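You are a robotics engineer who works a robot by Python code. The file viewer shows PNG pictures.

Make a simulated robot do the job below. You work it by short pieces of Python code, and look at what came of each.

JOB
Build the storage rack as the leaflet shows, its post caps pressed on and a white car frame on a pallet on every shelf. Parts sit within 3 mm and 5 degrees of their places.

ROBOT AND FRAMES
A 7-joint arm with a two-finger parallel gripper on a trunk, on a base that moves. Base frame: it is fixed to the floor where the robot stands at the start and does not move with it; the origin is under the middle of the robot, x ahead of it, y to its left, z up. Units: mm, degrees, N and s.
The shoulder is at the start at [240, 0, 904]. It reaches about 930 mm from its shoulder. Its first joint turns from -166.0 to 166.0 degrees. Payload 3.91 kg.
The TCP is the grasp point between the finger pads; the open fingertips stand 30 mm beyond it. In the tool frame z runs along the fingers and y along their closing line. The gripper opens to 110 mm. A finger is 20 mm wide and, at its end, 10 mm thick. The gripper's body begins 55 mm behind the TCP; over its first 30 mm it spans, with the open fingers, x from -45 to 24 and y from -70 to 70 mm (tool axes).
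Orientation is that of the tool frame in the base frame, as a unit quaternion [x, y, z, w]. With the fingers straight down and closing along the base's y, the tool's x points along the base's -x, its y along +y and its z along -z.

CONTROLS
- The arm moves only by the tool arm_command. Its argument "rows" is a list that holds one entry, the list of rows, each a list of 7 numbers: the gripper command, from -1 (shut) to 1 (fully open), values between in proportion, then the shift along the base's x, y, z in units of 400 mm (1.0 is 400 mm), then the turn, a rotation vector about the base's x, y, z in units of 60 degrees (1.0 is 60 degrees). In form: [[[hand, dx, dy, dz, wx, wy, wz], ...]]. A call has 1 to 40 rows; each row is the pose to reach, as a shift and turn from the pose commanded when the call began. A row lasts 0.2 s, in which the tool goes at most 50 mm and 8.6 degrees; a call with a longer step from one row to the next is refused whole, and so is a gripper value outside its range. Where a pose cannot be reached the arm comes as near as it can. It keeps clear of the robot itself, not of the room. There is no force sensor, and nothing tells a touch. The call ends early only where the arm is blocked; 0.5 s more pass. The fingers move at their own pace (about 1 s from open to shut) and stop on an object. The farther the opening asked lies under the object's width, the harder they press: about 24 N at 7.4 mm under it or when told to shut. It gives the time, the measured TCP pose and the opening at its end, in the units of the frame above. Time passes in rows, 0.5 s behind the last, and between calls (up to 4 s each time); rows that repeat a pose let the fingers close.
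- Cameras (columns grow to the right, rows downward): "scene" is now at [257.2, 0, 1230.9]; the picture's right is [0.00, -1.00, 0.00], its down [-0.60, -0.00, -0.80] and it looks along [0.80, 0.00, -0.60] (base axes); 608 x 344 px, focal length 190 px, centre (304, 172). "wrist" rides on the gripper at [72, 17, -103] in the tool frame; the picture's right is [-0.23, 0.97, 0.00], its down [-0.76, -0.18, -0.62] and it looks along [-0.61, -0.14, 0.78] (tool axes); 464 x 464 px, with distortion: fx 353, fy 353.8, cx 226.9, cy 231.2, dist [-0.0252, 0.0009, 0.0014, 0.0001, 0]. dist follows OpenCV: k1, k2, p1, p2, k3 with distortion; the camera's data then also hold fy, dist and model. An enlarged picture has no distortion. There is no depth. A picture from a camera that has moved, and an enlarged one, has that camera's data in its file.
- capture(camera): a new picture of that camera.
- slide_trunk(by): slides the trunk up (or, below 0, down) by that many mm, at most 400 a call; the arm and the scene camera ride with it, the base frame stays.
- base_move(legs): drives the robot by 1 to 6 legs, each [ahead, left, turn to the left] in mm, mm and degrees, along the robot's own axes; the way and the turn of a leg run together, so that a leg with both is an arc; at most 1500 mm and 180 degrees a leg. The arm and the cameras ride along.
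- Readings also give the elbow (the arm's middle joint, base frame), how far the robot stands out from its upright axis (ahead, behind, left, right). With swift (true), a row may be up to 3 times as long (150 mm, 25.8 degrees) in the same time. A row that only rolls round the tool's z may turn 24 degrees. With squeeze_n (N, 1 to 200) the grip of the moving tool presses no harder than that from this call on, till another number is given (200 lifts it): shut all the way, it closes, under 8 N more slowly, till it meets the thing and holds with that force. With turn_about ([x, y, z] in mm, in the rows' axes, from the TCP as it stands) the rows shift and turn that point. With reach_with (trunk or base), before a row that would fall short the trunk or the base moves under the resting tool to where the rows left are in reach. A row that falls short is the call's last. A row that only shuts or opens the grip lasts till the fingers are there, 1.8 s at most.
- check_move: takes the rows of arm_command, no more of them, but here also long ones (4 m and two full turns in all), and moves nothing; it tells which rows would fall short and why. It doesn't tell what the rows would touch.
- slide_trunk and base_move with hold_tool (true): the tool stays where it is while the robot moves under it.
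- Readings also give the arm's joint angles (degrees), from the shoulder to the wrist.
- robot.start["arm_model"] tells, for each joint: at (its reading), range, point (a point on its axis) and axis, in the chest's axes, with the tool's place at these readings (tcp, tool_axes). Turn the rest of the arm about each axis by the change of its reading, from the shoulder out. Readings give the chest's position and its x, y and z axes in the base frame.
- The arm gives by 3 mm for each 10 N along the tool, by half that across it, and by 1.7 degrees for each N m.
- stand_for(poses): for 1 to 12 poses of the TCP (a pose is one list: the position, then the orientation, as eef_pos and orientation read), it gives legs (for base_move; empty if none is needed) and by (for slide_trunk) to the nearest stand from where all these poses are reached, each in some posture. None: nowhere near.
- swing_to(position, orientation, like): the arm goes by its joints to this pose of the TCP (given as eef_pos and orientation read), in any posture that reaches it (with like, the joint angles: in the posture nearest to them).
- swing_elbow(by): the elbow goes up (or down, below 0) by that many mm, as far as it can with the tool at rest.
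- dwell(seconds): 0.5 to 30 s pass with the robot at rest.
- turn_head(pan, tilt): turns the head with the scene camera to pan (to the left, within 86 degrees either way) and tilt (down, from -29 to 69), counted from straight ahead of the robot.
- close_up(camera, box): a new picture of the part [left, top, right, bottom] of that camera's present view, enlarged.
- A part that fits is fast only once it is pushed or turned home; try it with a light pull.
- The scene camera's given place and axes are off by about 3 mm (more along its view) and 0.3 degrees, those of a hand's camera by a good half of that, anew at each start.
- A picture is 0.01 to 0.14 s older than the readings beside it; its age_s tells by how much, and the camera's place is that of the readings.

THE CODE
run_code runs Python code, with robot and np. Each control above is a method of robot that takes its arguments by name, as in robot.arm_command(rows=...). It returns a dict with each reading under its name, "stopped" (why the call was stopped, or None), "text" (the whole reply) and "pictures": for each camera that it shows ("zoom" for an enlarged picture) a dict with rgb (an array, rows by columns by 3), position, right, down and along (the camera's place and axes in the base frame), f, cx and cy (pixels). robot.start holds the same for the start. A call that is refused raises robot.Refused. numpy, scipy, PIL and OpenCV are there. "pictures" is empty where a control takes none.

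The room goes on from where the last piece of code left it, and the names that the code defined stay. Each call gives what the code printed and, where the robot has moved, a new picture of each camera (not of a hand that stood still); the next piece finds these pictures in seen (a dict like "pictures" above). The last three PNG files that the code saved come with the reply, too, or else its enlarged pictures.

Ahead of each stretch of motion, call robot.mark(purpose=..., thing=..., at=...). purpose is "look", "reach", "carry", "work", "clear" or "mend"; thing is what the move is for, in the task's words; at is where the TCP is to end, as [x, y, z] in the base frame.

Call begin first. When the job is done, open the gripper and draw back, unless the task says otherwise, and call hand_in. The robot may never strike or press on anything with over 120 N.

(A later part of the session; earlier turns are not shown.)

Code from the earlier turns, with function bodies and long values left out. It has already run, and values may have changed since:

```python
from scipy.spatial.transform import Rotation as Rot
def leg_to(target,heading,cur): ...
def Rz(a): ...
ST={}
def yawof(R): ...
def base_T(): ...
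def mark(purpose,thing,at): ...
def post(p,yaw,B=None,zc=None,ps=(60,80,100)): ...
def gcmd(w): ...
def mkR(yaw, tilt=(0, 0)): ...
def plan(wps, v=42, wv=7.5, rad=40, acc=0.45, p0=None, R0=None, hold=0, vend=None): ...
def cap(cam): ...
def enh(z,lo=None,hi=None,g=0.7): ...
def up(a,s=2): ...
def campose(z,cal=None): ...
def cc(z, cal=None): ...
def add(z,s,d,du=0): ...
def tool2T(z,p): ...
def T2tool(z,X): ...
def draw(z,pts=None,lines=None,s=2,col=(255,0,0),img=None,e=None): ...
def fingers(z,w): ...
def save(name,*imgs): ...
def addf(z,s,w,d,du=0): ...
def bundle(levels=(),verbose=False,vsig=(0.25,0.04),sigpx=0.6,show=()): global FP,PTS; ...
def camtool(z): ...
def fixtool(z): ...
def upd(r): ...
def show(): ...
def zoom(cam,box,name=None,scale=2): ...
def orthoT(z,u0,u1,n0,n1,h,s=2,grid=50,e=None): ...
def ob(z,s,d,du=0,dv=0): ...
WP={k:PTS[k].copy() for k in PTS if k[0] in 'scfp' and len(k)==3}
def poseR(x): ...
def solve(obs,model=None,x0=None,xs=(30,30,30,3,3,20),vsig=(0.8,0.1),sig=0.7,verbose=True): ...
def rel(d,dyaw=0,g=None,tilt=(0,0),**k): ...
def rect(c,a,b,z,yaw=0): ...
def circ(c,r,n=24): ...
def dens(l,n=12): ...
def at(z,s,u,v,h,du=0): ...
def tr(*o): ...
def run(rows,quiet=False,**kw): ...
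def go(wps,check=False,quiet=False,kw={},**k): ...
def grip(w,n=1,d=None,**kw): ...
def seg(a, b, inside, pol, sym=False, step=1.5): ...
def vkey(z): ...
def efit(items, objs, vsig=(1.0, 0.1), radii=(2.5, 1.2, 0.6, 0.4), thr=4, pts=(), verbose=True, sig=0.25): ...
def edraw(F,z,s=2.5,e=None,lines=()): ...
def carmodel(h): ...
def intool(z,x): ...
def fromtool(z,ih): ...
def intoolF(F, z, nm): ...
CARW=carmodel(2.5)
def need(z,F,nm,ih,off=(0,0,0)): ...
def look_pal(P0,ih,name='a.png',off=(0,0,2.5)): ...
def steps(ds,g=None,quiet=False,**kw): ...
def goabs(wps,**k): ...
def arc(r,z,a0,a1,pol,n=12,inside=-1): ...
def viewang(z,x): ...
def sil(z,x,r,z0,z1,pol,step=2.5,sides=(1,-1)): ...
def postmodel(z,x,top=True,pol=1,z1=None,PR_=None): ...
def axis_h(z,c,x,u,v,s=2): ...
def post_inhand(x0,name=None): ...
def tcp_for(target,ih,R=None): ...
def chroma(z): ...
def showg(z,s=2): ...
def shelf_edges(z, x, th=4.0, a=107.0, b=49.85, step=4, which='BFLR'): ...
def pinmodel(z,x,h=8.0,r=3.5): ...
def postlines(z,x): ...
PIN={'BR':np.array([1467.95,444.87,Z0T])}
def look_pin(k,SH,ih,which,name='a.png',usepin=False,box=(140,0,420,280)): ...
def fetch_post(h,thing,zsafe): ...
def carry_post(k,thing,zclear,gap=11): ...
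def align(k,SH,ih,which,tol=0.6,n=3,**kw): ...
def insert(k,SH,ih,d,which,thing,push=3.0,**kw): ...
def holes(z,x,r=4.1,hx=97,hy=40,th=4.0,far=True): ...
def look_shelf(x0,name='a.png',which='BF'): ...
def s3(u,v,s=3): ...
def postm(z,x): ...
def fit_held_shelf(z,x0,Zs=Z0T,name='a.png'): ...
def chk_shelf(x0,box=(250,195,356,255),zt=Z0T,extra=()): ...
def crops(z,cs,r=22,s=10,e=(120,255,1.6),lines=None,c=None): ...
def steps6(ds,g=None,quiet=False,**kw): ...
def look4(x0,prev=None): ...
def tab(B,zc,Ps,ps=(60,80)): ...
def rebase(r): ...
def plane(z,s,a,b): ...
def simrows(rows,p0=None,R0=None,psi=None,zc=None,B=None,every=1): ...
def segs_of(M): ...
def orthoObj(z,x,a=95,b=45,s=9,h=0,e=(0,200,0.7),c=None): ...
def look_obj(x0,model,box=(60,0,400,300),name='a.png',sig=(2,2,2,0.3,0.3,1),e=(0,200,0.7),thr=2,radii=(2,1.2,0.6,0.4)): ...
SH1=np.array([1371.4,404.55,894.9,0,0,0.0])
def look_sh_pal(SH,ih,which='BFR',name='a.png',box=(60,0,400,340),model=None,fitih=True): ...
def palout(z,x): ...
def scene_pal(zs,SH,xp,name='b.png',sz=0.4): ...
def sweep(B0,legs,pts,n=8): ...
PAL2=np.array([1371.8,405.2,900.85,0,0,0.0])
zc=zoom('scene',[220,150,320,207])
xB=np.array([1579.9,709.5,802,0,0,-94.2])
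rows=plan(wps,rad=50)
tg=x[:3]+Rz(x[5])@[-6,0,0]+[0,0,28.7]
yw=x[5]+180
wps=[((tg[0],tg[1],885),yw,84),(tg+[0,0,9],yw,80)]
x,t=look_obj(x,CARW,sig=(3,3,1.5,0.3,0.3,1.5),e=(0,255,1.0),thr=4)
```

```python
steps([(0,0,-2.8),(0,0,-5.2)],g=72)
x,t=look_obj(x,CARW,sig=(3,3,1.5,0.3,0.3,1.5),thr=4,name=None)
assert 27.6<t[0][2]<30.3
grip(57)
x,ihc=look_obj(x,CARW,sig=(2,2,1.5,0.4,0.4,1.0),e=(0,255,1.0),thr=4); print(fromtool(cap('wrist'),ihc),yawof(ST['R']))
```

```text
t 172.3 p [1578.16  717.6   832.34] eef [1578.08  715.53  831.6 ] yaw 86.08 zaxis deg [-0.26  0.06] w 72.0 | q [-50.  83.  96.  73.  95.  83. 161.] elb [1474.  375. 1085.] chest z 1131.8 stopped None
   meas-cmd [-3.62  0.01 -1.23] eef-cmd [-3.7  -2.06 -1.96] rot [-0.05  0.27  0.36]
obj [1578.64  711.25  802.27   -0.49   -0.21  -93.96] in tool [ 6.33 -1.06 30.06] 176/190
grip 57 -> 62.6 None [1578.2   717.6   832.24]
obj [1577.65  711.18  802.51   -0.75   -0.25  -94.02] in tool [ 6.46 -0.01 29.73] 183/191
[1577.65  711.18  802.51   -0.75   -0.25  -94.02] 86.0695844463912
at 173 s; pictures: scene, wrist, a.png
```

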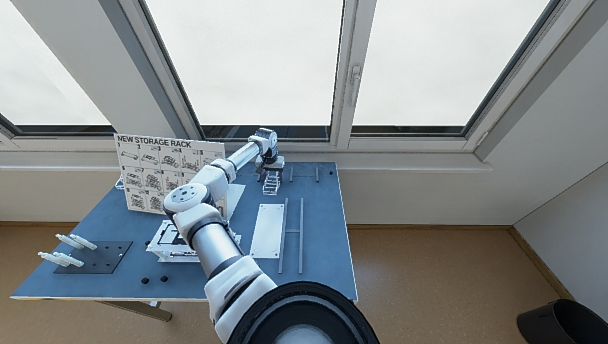

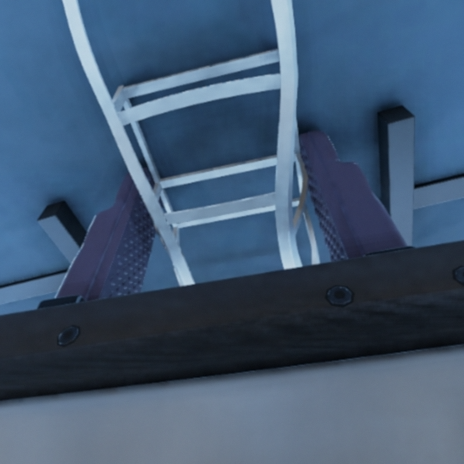

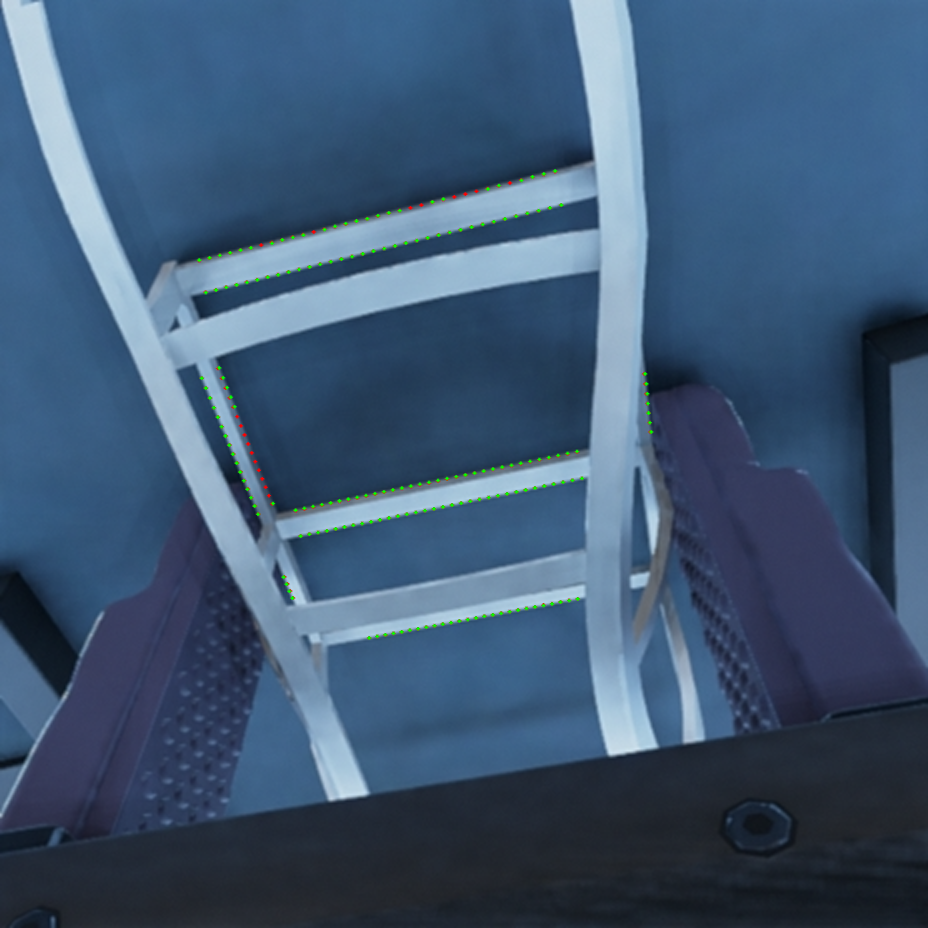

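```python
x,ihc=look_obj(np.r_[x[:3],0,0,x[5]],CARW,sig=(2,2,1.5,0.03,0.03,1.0),thr=4,name=None)
xc_pick,t_pick=look_obj(x,CARW,sig=(2,2,1.5,2,2,1.0),thr=4,name=None)
tg=tcp_for(PAL2[:3]+[0,0,2.5],ihc); print(tg)
p=ST['p']
wps=[((p[0]+2,p[1]-2,900),86,57),((1575,530,1000),125,57),((tg[0],tg[1],1000),180,57),(tg+[0,0,14],180,57)]
rows=plan(wps,rad=[35,70,35],vend=8); simrows(rows,every=3)
mark('carry','second car frame',tg)
go(wps,rad=[35,70,35],vend=8,check=True)
d=look_pal(PAL2,ihc)
x2,t2=look_obj(fromtool(cap('wrist'),ihc),CARW,sig=(2,2,1.5,2,2,1.0),thr=4,name='b.png',e=(0,255,1.0)); print(t_pick[0],np.degrees(Rot.from_matrix(t2[1]@t_pick[1].T).as_rotvec()))
```

```text
obj [1577.98  711.41  801.88   -0.05   -0.01  -93.92] in tool [ 6.21 -0.33 30.35] 175/191
obj [1577.62  711.16  802.57   -0.83   -0.3   -94.03] in tool [ 6.48  0.01 29.67] 183/191
[1365.59  404.87  933.7 ]
0 [1578.  717.  841.] yaw 86 q [-50, 84, 95, 74, 95, 83, 160] elb [1467.  376. 1091.] arm clr 48 hand clr 99
3 [1579.  667.  926.] yaw 96 q [-58, 90, 90, 89, 90, 90, 144] elb [1431.  337. 1134.] arm clr 76 hand clr 72
6 [1573.  564.  981.] yaw 118 q [-73, 94, 85, 111, 84, 93, 115] elb [1387.  255. 1162.] arm clr 139 hand clr 68
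9 [1517.  495. 1000.] yaw 140 q [-87, 96, 82, 118, 81, 95, 99] elb [1366.  168. 1171.] arm clr 166 hand clr 96
12 [1433.  445. 1000.] yaw 162 q [-100, 96, 82, 116, 82, 95, 91] elb [1365.   92. 1171.] arm clr 196 hand clr 83
15 [1368.  406.  982.] yaw 179 q [-107, 94, 85, 113, 84, 93, 85] elb [1371.   45. 1162.] arm clr 229 hand clr 116
18 [1366.  405.  948.] yaw -180 q [-107, 92, 88, 113, 87, 91, 85] elb [1370.   43. 1145.] arm clr 213 hand clr 100
t 177.4 p [1368.97  404.09  946.74] eef [1368.22  402.72  947.1 ] yaw 179.69 zaxis deg [0.04 0.45] w 62.6 | q [-108.   92.   88.  113.   88.   91.   86.] elb [1376.   41. 1143.] chest z 1130.4 stopped None
   meas-cmd [-0.2  -0.77 -2.28] eef-cmd [-0.95 -2.14 -1.92] rot [ 0.2  -0.1   0.04]
inliers 140 164
need [ -1.49   1.19 -11.83  -0.67   0.     0.16]
obj [1375.56  404.13  917.23    0.51   -1.4    -0.27] in tool [ 6.57  0.16 29.52] 190/190
[ 6.48  0.01 29.67] [-0.53  0.5  -0.15]
at 177 s; pictures: scene, wrist, a.png, b.png
```

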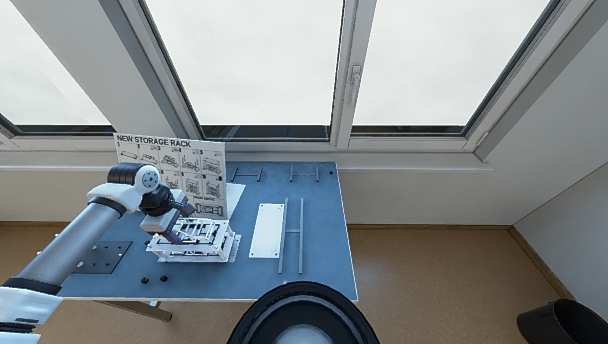

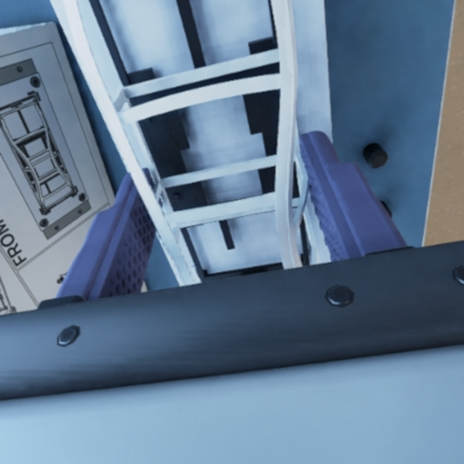

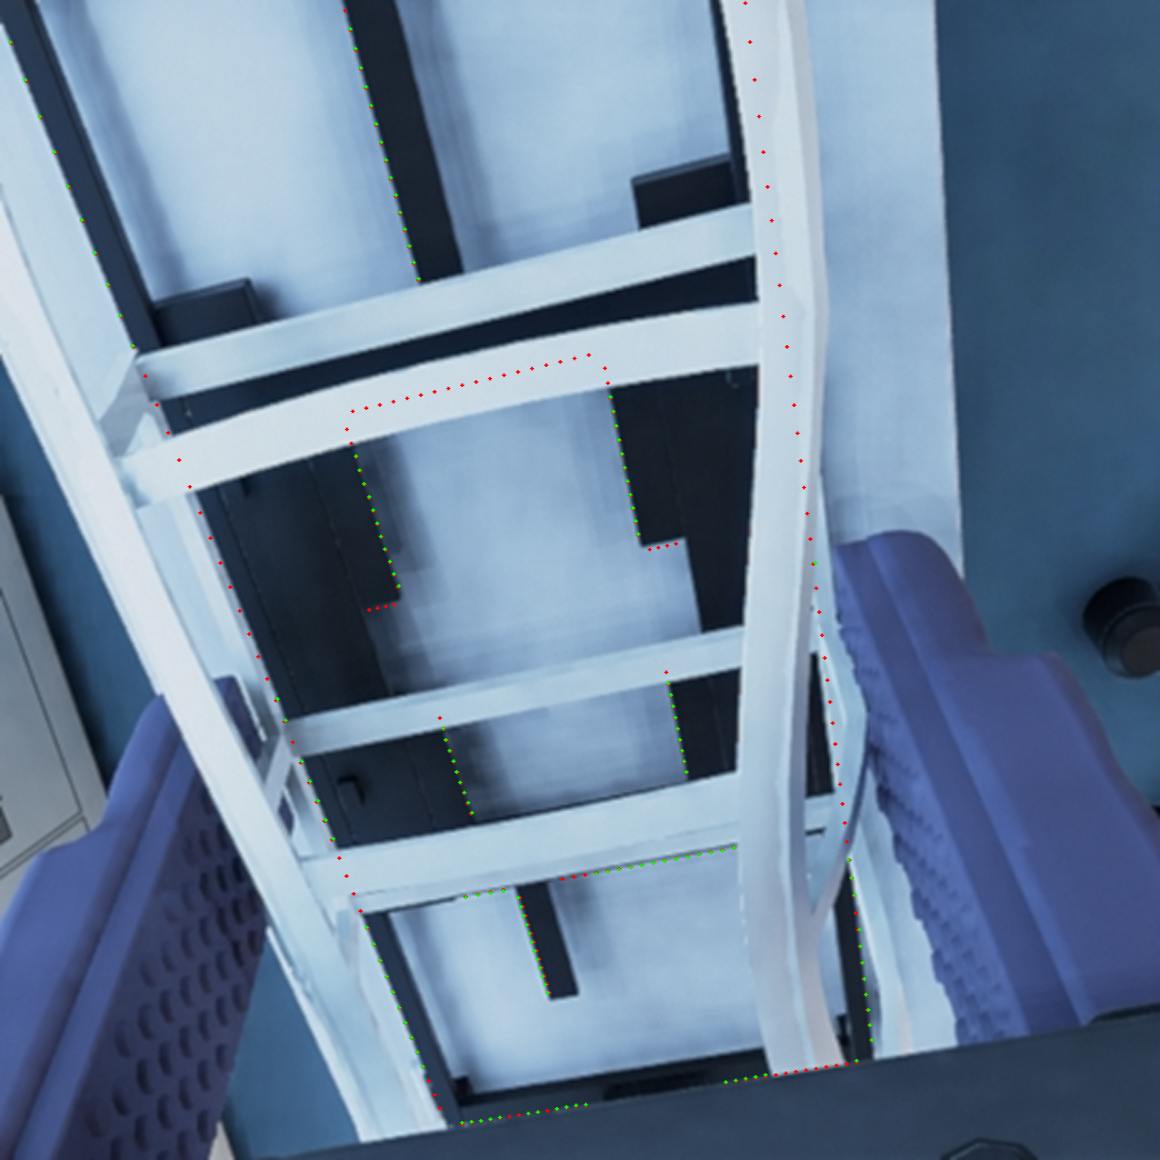

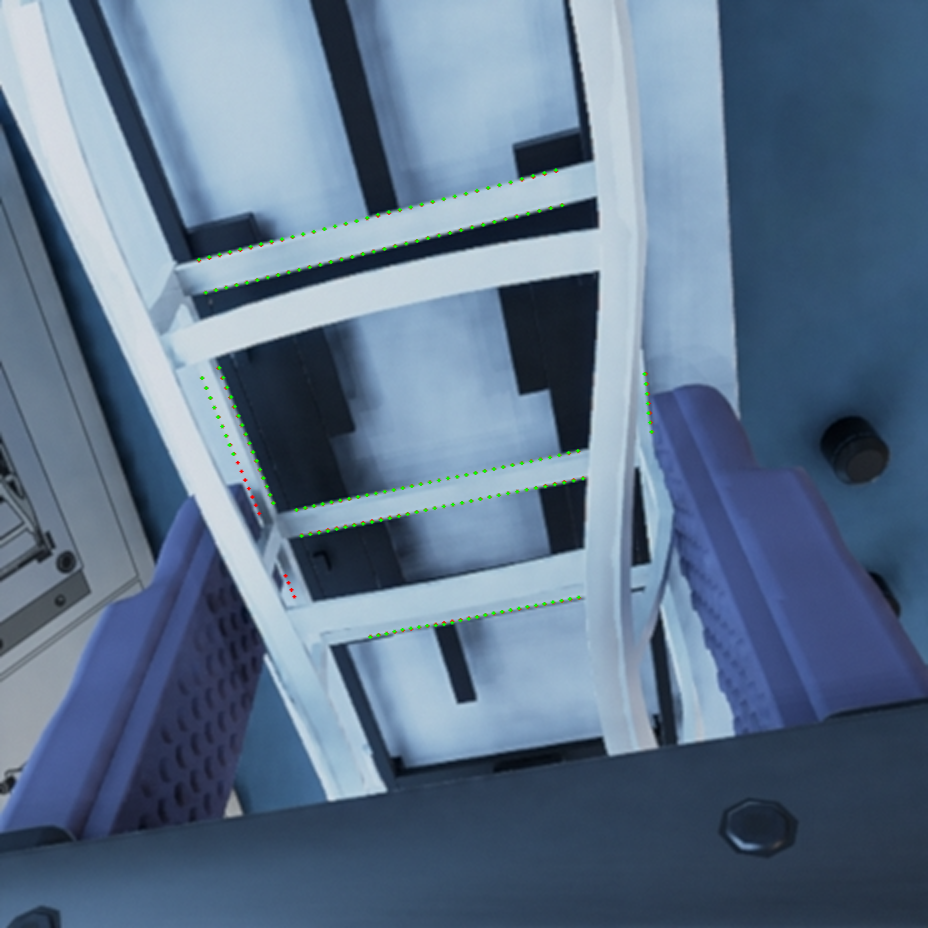

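```python
PALC=(seg((2.8,14.7,0),(2.8,18.3,0),(1,0,0),-1,True,0.6)+seg((-60.55,7.9,0),(-60.55,10.8,0),(1,0,0),-1,False,0.5)
 +seg((4,-14.1,0),(17,-14.1,0),(0,-1,0),-1)+seg((-27,-14.1,0),(-16,-14.1,0),(0,-1,0),-1)+seg((4,14.05,0),(17,14.05,0),(0,1,0),-1)+seg((-27,14.05,0),(-16,14.05,0),(0,1,0),-1)
 +seg((40,2.3,0),(66,2.3,0),(0,-1,0),-1)+seg((-59,11.05,0),(-44,11.05,0),(0,-1,0),-1)+seg((40,32.7,0),(68,32.7,0),(0,-1,0),-1)+seg((-75,32.7,0),(-45,32.7,0),(0,-1,0),-1)+seg((-75,-32.7,0),(-45,-32.7,0),(0,1,0),-1))
def look_pal2(P0,ih,SH=None,name='a.png'):
    z=zoom('wrist',[90,0,380,290]); it=[(z,'pal',PALC)]
    F=efit(it,{'pal':(P0,[0.3,0.3,0.3,0.1,0.1,0.3])},vsig=(1.5,0.15),radii=(2.5,1.2,0.6,0.4),verbose=False)
    print('inliers',(abs(F['_er'][0])<0.25).sum(),len(F['_er'][0]),len(PALC))
    d=need(z,F,'pal',ih,(0,0,2.5))
    if name: save(name,edraw(F,z))
    return d
ihc=(np.array([6.45,0.05,29.9]),ihc[1])
d=look_pal2(PAL2,ihc)
```

```text
inliers 117 123 132
need [ -1.23   1.54 -12.02  -0.63   0.14   0.2 ]
at 177 s; pictures: a.png
```

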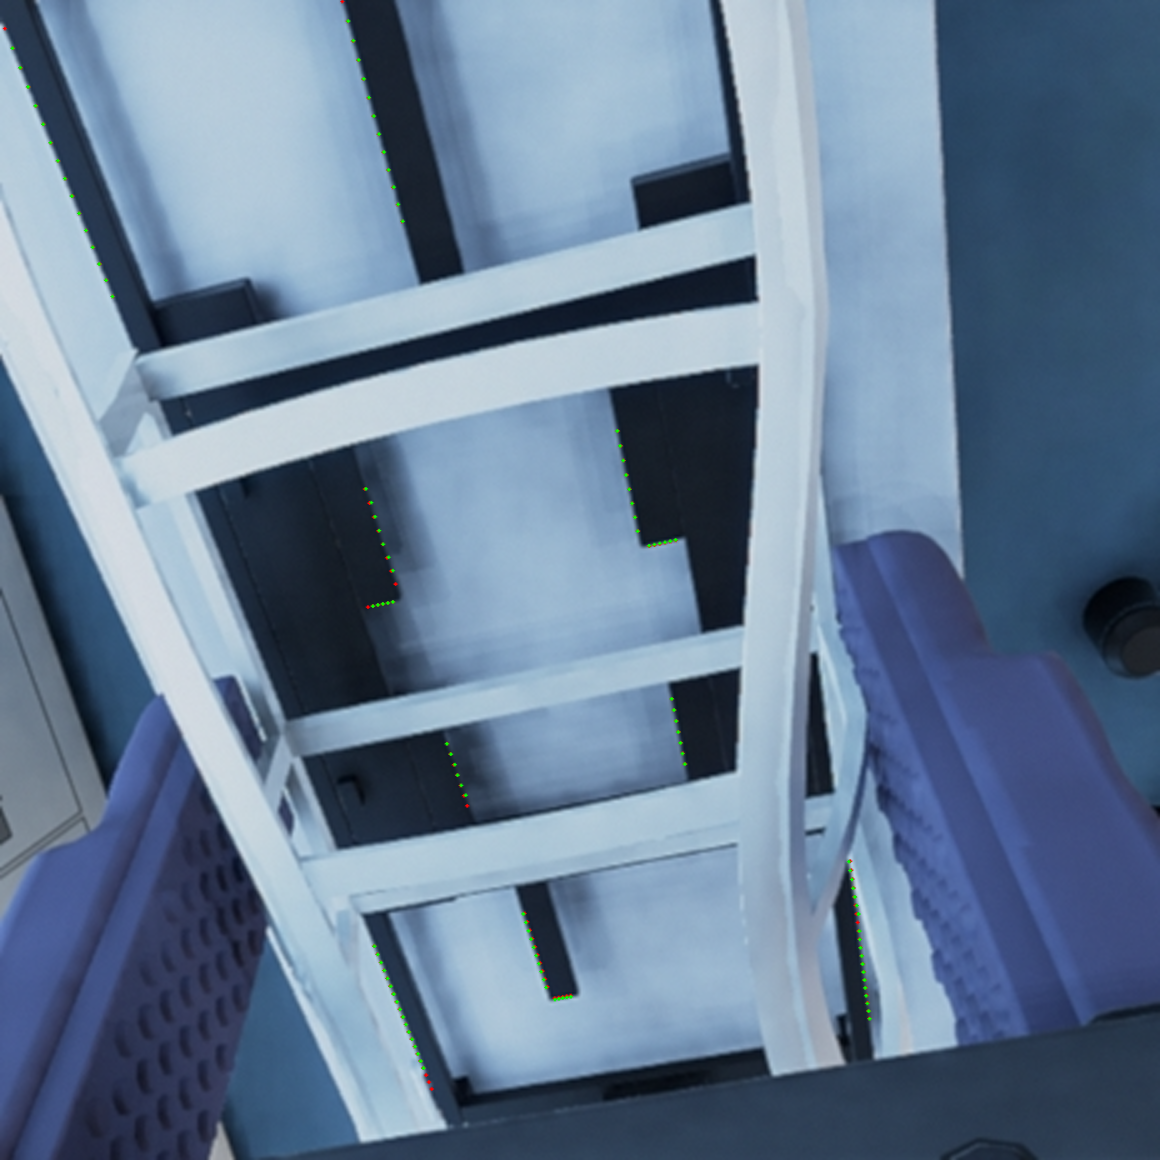

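```python
steps6([(-1.0,1.3,-3,-0.4,0,0.15),(-1.0,1.3,-6,-0.4,0,0.15),(-1.0,1.3,-8.5,-0.4,0,0.15)])
d=look_pal2(PAL2,ihc)
```

```text
t 178.4 p [1365.85  404.38  938.43] eef [1366.37  402.85  938.8 ] yaw -179.71 zaxis deg [-0.01 -0.13] w 62.6 | q [-107.   91.   89.  112.   88.   91.   86.] elb [1376.   42. 1138.] chest z 1130.4 stopped None
   meas-cmd [-2.32 -1.78 -2.09] eef-cmd [-1.8  -3.31 -1.72] rot [ 0.02 -0.05  0.49]
inliers 99 114 132
need [ 0.39  1.55 -3.55 -0.09  0.05 -0.23]
at 178 s; pictures: scene, wrist, a.png
```

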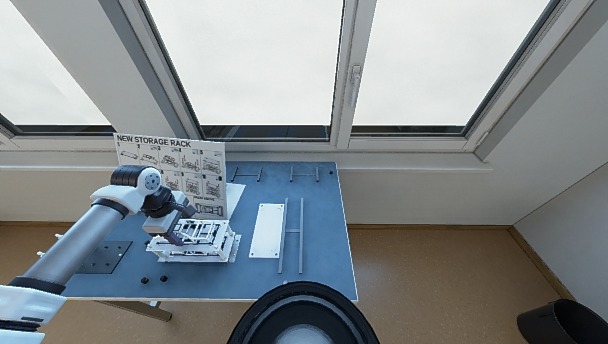

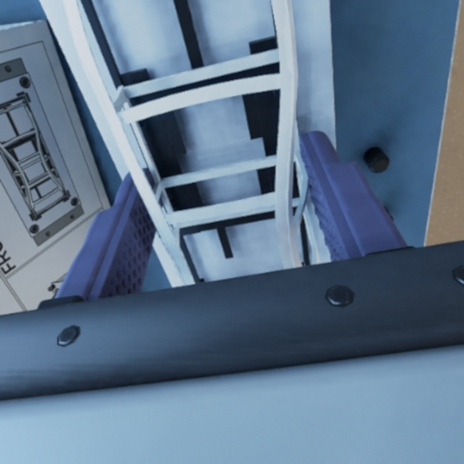

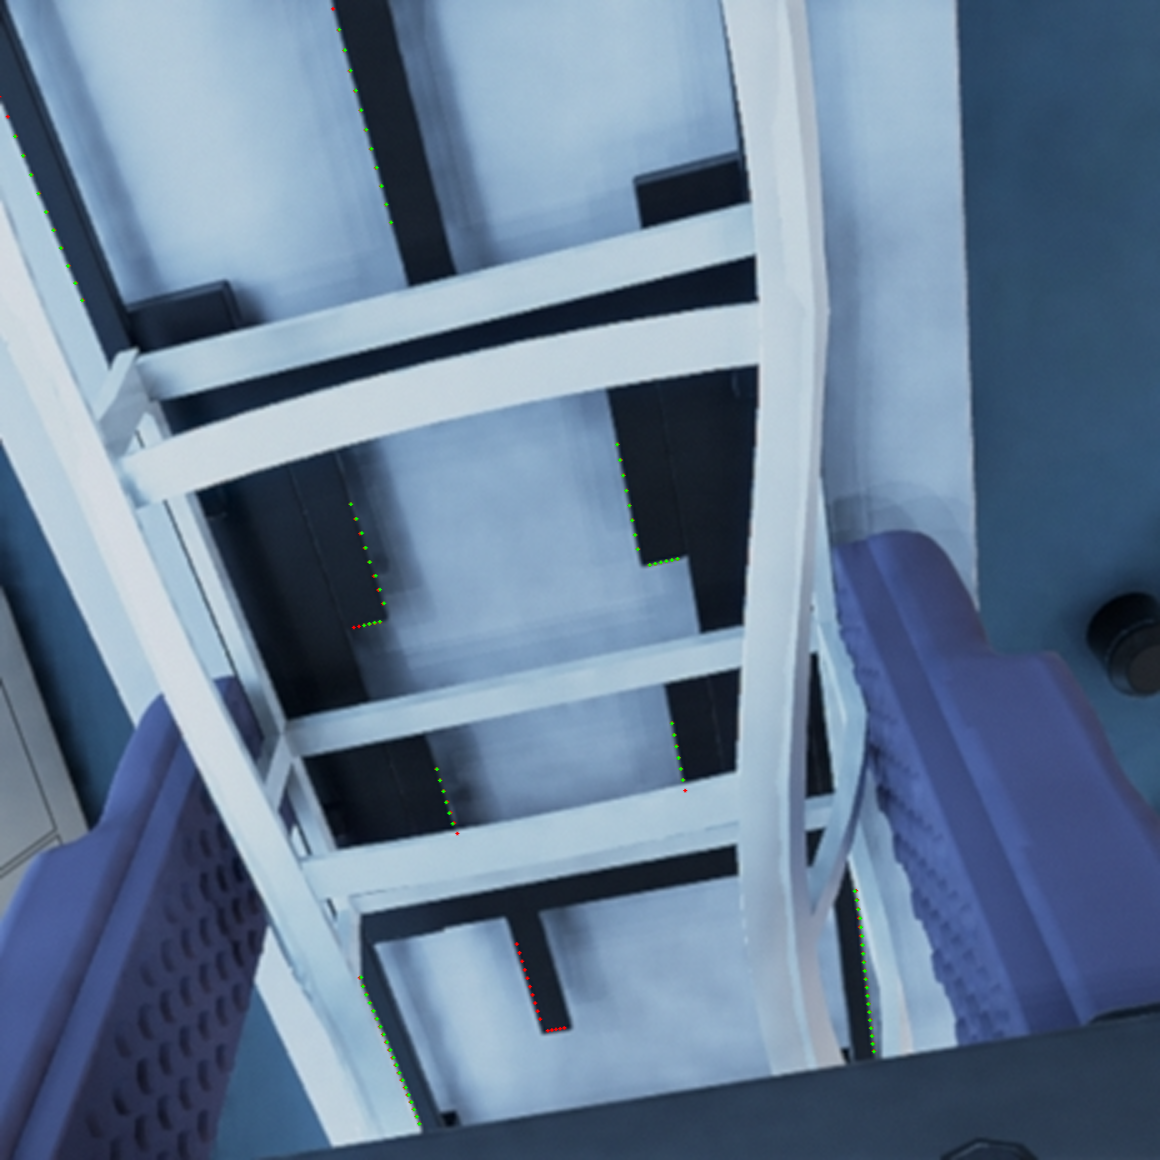

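```python
steps6([(0.3,1.4,-0.4,0,0,-0.15),(0.3,1.4,-0.8,0,0,-0.15)])
d=look_pal2(PAL2,ihc,name=None)
```

```text
t 178.9 p [1366.04  405.32  938.  ] eef [1366.88  404.47  938.5 ] yaw -179.79 zaxis deg [ 0.09 -0.18] w 62.6 | q [-107.   91.   89.  112.   88.   91.   86.] elb [1374.   42. 1142.] chest z 1130.4 stopped None
   meas-cmd [-2.43 -2.24 -1.73] eef-cmd [-1.59 -3.08 -1.22] rot [-0.03 -0.15  0.57]
inliers 104 110 132
need [ 0.45  0.38 -2.92 -0.03  0.19 -0.29]
at 179 s; pictures: scene, wrist, 467_zoom.png
```

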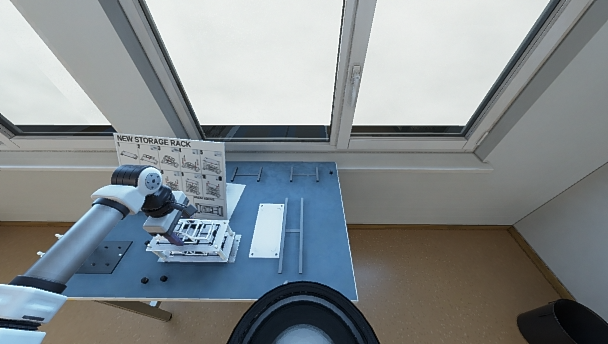

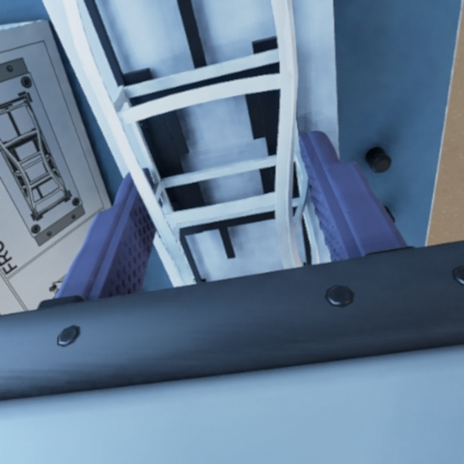

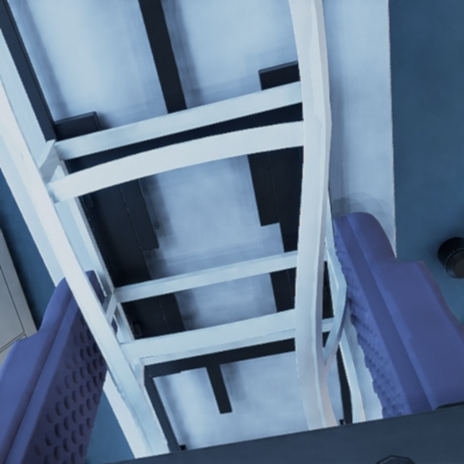

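```python
steps6([(0.2,0.1,-1.8,0,0,-0.2),(0.2,0.1,-3.8,0,0,-0.2)])
d=look_pal2(PAL2,ihc)
x2,t3=look_obj(fromtool(cap('wrist'),ihc),CARW,sig=(2,2,1.5,2,2,1.0),thr=4,name=None); print(t2[0],np.degrees(Rot.from_matrix(t3[1]@t2[1].T).as_rotvec()))
```

```text
t 179.7 p [1367.05  405.56  937.49] eef [1367.23  405.05  936.2 ] yaw 179.77 zaxis deg [-0.27 -0.37] w 62.6 | q [-107.   91.   89.  112.   89.   91.   86.] elb [1374.   45. 1138.] chest z 1130.6 stopped None
   meas-cmd [-1.62 -2.1   1.57] eef-cmd [-1.44 -2.61  0.28] rot [-0.22  0.21  0.33]
inliers 95 97 132
need [-0.58 -0.35 -1.81  0.17 -0.12  0.17]
obj [1373.38  405.22  907.8    -0.27   -0.44   -0.14] in tool [ 6.47  0.12 29.66] 188/189
[ 6.57  0.16 29.52] [ 0.03 -0.64 -0.03]
at 180 s; pictures: scene, wrist, a.png
```

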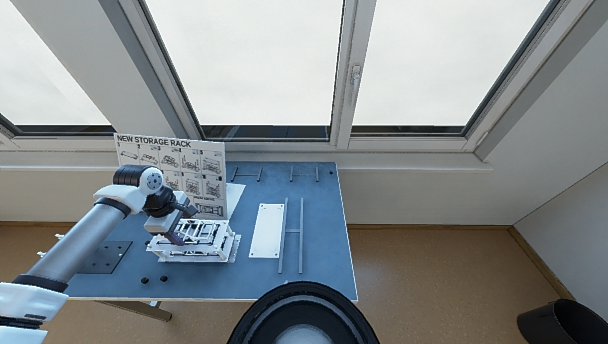

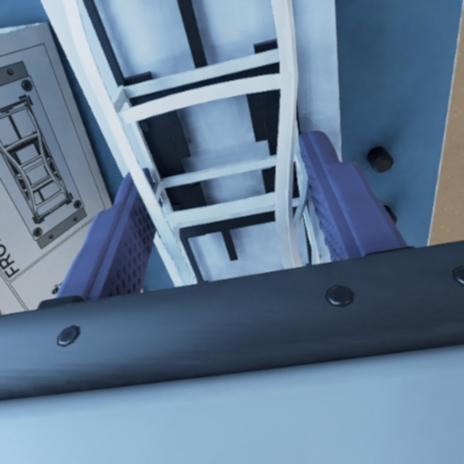

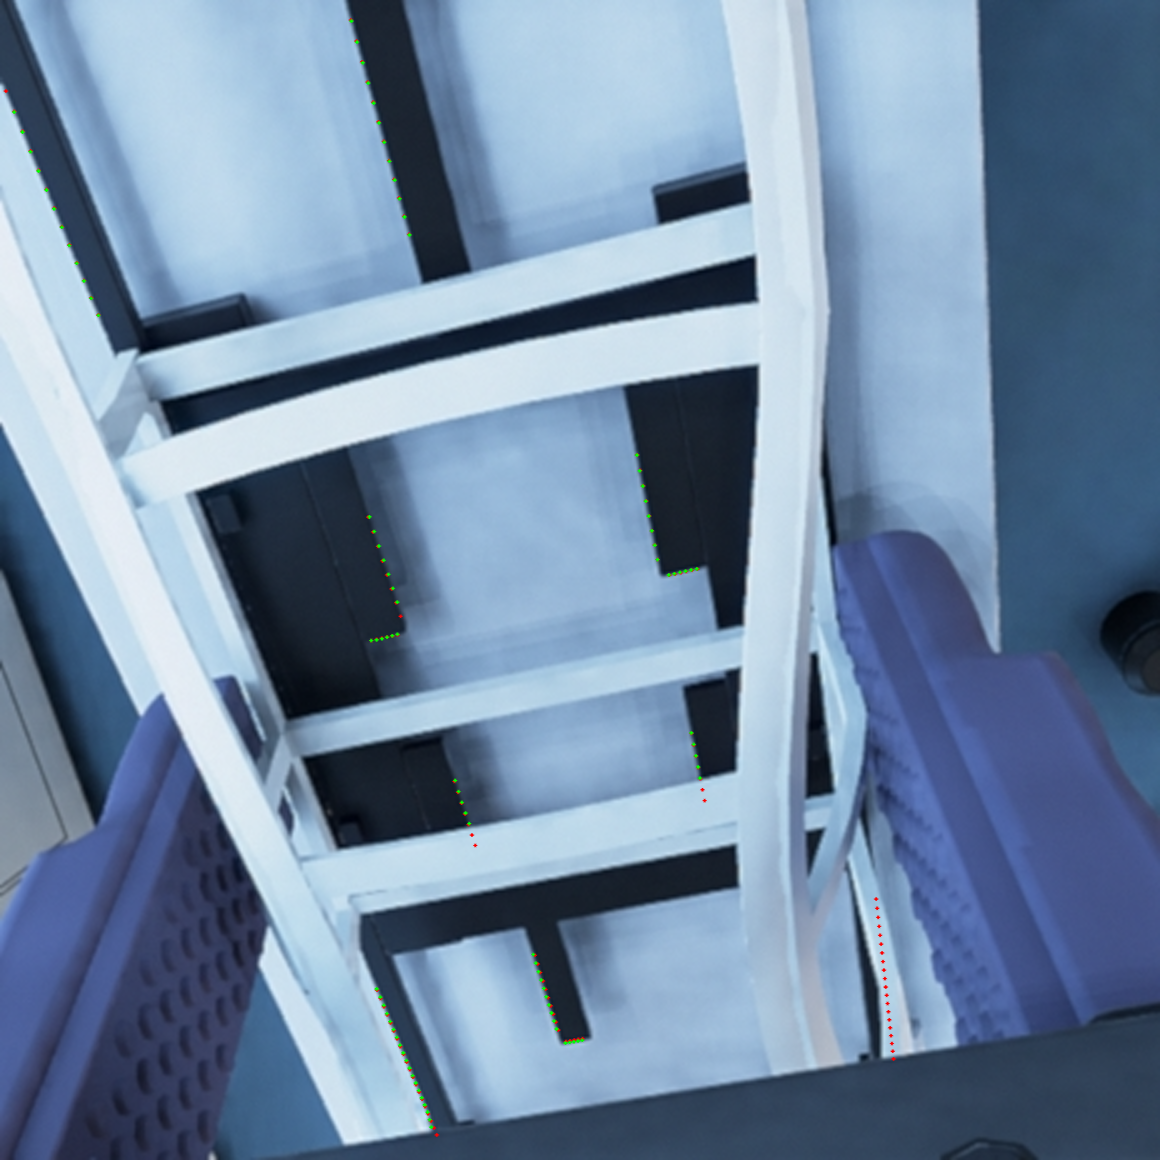

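```python
mark('mend','second car frame',[1365.6,405,933.5])
steps6([(-0.3,-0.4,2.2,0.2,0,0.1),(-0.5,-1.1,2.2,0.2,0,0.1),(-0.5,-1.1,0.3,0.2,0,0.1)])
d=look_pal2(PAL2,ihc)
x2,t3=look_obj(fromtool(cap('wrist'),ihc),CARW,sig=(2,2,1.5,2,2,1.0),thr=4,name=None)
```

```text
t 180.6 p [1365.32  404.8   936.07] eef [1366.31  404.82  935.6 ] yaw 179.73 zaxis deg [-0.14  0.13] w 62.6 | q [-107.   91.   89.  113.   89.   90.   86.] elb [1373.   42. 1138.] chest z 1130.5 stopped None
   meas-cmd [-2.85 -1.76 -0.15] eef-cmd [-1.86 -1.74 -0.62] rot [0.08 0.07 0.18]
inliers 80 96 132
need [ 0.72  0.29 -0.06 -0.33 -0.04  0.07]
obj [1371.68  404.73  906.3     0.4    -0.48   -0.31] in tool [ 6.43  0.1  29.76] 197/199
at 181 s; pictures: scene, wrist, a.png
```

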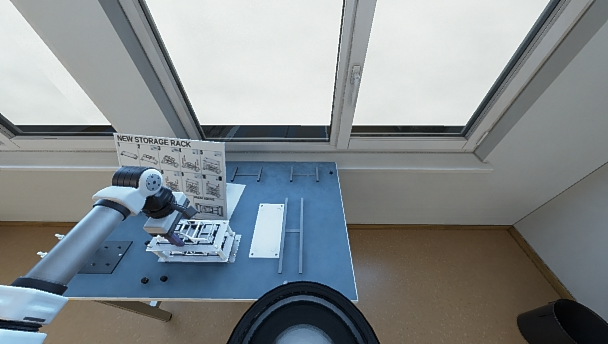

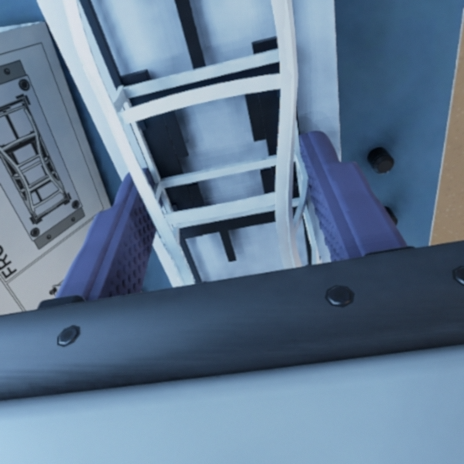

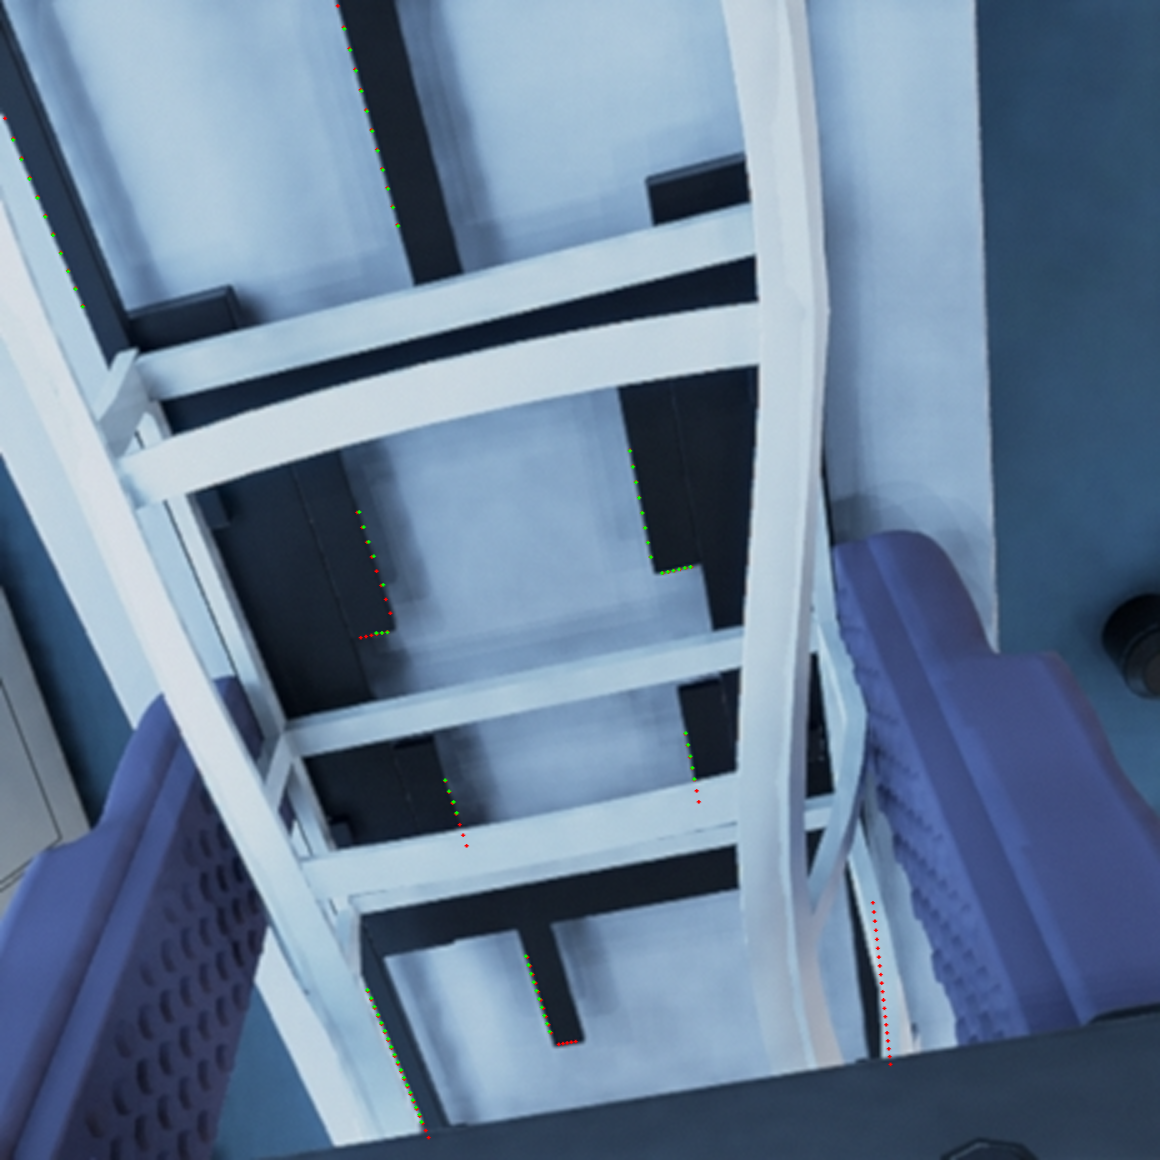

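```python
mark('clear','second car frame',[1365,405,1015])
grip(80,d=np.array([0,0,0.8]))
x2,t4=look_obj(x2,CARW,sig=(2,2,1.5,2,2,1.0),thr=4,name=None)
p=ST['p']
go([((p[0],p[1],1000),180,80),((p[0]-25,p[1],1020),180,50)],rad=15)
zs=zoom('scene',[135,210,245,272]); save('a.png',up(enh(zs),3))
mark('reach','post',[1005.7,400.2,880])
rebase(robot.base_move(legs=[leg_to((1575,-105),91,base_T())]))
zs=zoom('scene',[190,200,310,268]); save('b.png',up(enh(zs),3))
```

```text
grip 80 -> 79.5 None [1365.68  405.44  934.57]
obj [1372.12  404.62  905.08    0.17   -0.63   -0.31] in tool [ 6.49  0.8  29.48] 197/199
t 183.2 p [1339.19  406.62 1020.17] eef [1340.24  406.24 1020.8 ] yaw -179.93 zaxis deg [-0.12  0.19] w 49.4 | q [-107.   97.   81.  106.   81.   96.   90.] elb [1376.   48. 1181.] chest z 1130.4 stopped None
   meas-cmd [-3.98  0.06 -2.28] eef-cmd [-2.93 -0.31 -1.65] rot [0.19 0.14 0.21]
t 185.1 p [1190.13  417.4  1020.55] eef [1190.23  416.22 1019.7 ] yaw -179.96 zaxis deg [-0.19  0.19] w 49.4 | q [-107.   97.   81.  106.   81.   96.   90.] elb [1229.   60. 1179.] chest z 1130.3 stopped None
base [1583.1 -106.2   91. ]
at 185 s; pictures: scene, wrist, a.png, b.png
```

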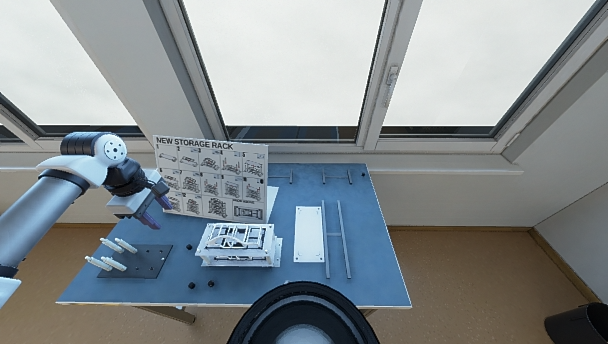

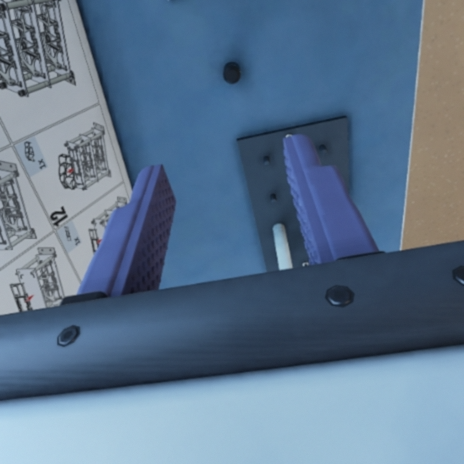

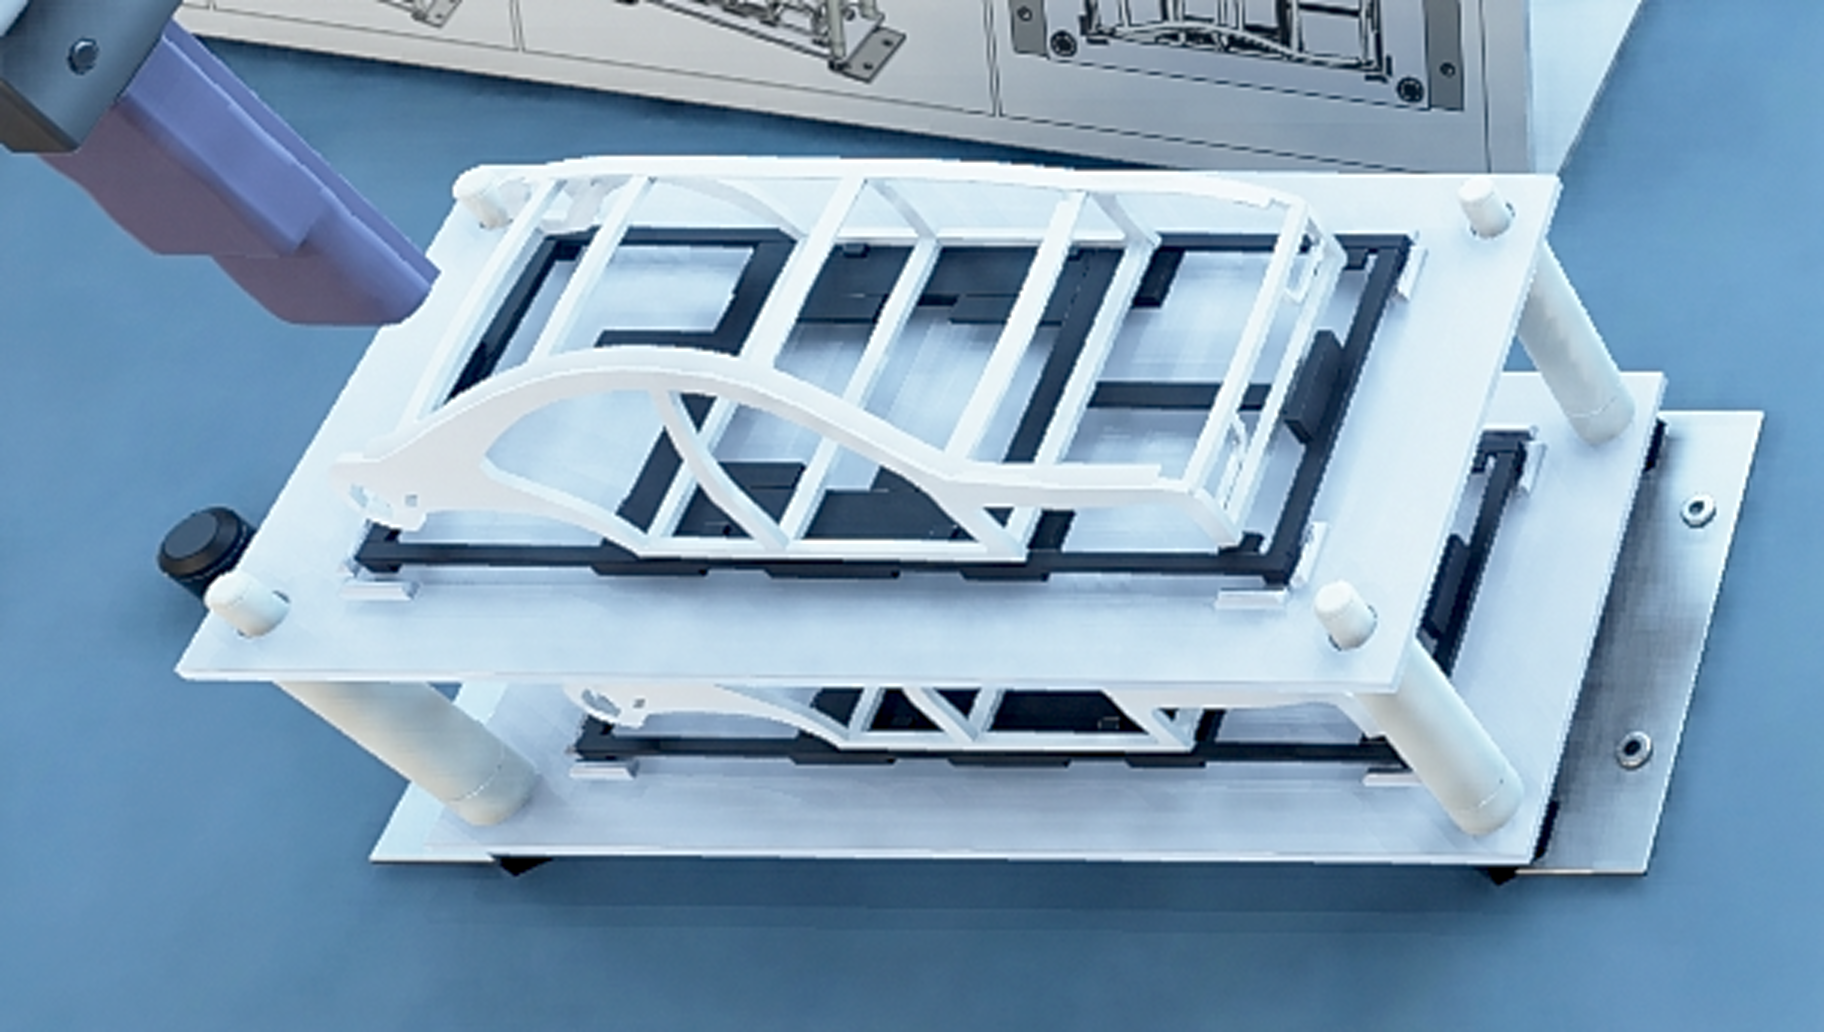

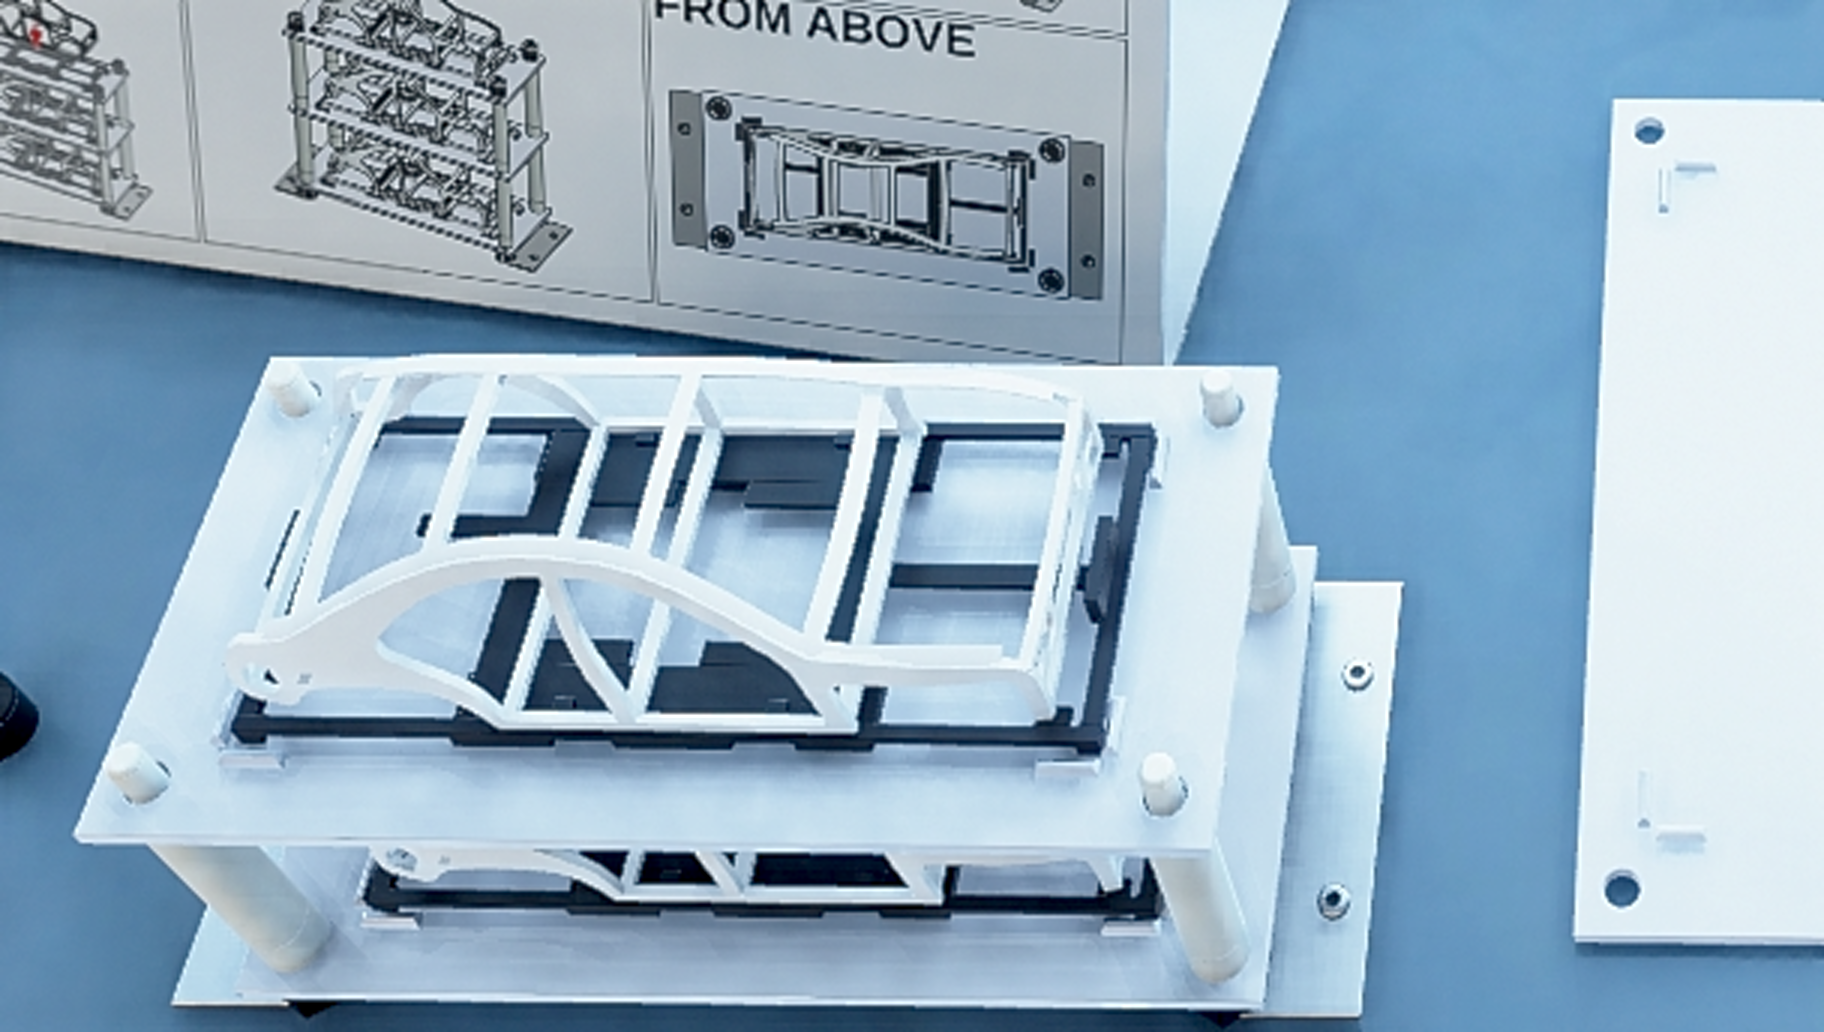

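```python
pts=[(zs,'W',WP[k],*s3(*uv)) for k,uv in [('sRB',(1356,673)),('sRF',(1333,900)),('fRB',(1402,582)),('fRF',(1361,1014)),('fLF',(172,1002))]]
F=efit([(zs,'sh',shelf_edges(zs,SH1,step=3))],{'sh':(SH1,[2,2,0.3,0.1,0.1,0.5])},vsig=(1.5,0.15),pts=pts)
PIN0={k:v.copy() for k,v in PIN.items()}
for k in PIN: PIN[k]=np.r_[PIN0[k][:2]+[0.2,0.0],894.9]
ih0=fetch_post('B2','post',1015)
```

```text
sh [1371.09  404.85  895.01    0.13   -0.09   -0.11] sd [0.26 0.29 0.29 0.08 0.08 0.09]
 views [('scene', [0.63, -0.63, 1.62, -0.14, -0.07, 0.04])]
 edges [('scene', 'sh', '200/250/270', 0.06)] pts [0.7, 0.6, 0.5, 0.6, 0.6]
t 188.1 p [1007.63  401.06  881.43] eef [1008.46  401.57  881.  ] yaw 179.99 zaxis deg [ 0.1  -0.02] w 28.5 | q [-99.  87.  92.  70.  92.  87. 120.] elb [1216.  107. 1109.] chest z 1130.5 stopped None
   meas-cmd [0.43 0.06 0.23] eef-cmd [ 1.26  0.57 -0.2 ] rot [-0.02 -0.16  0.24]
post [1006.17  399.67  805.48    0.03   -0.01   -0.  ] inliers 52 52 bottom in tool [-1.59  1.36 75.95]
at 188 s; pictures: scene, wrist, a.png
```

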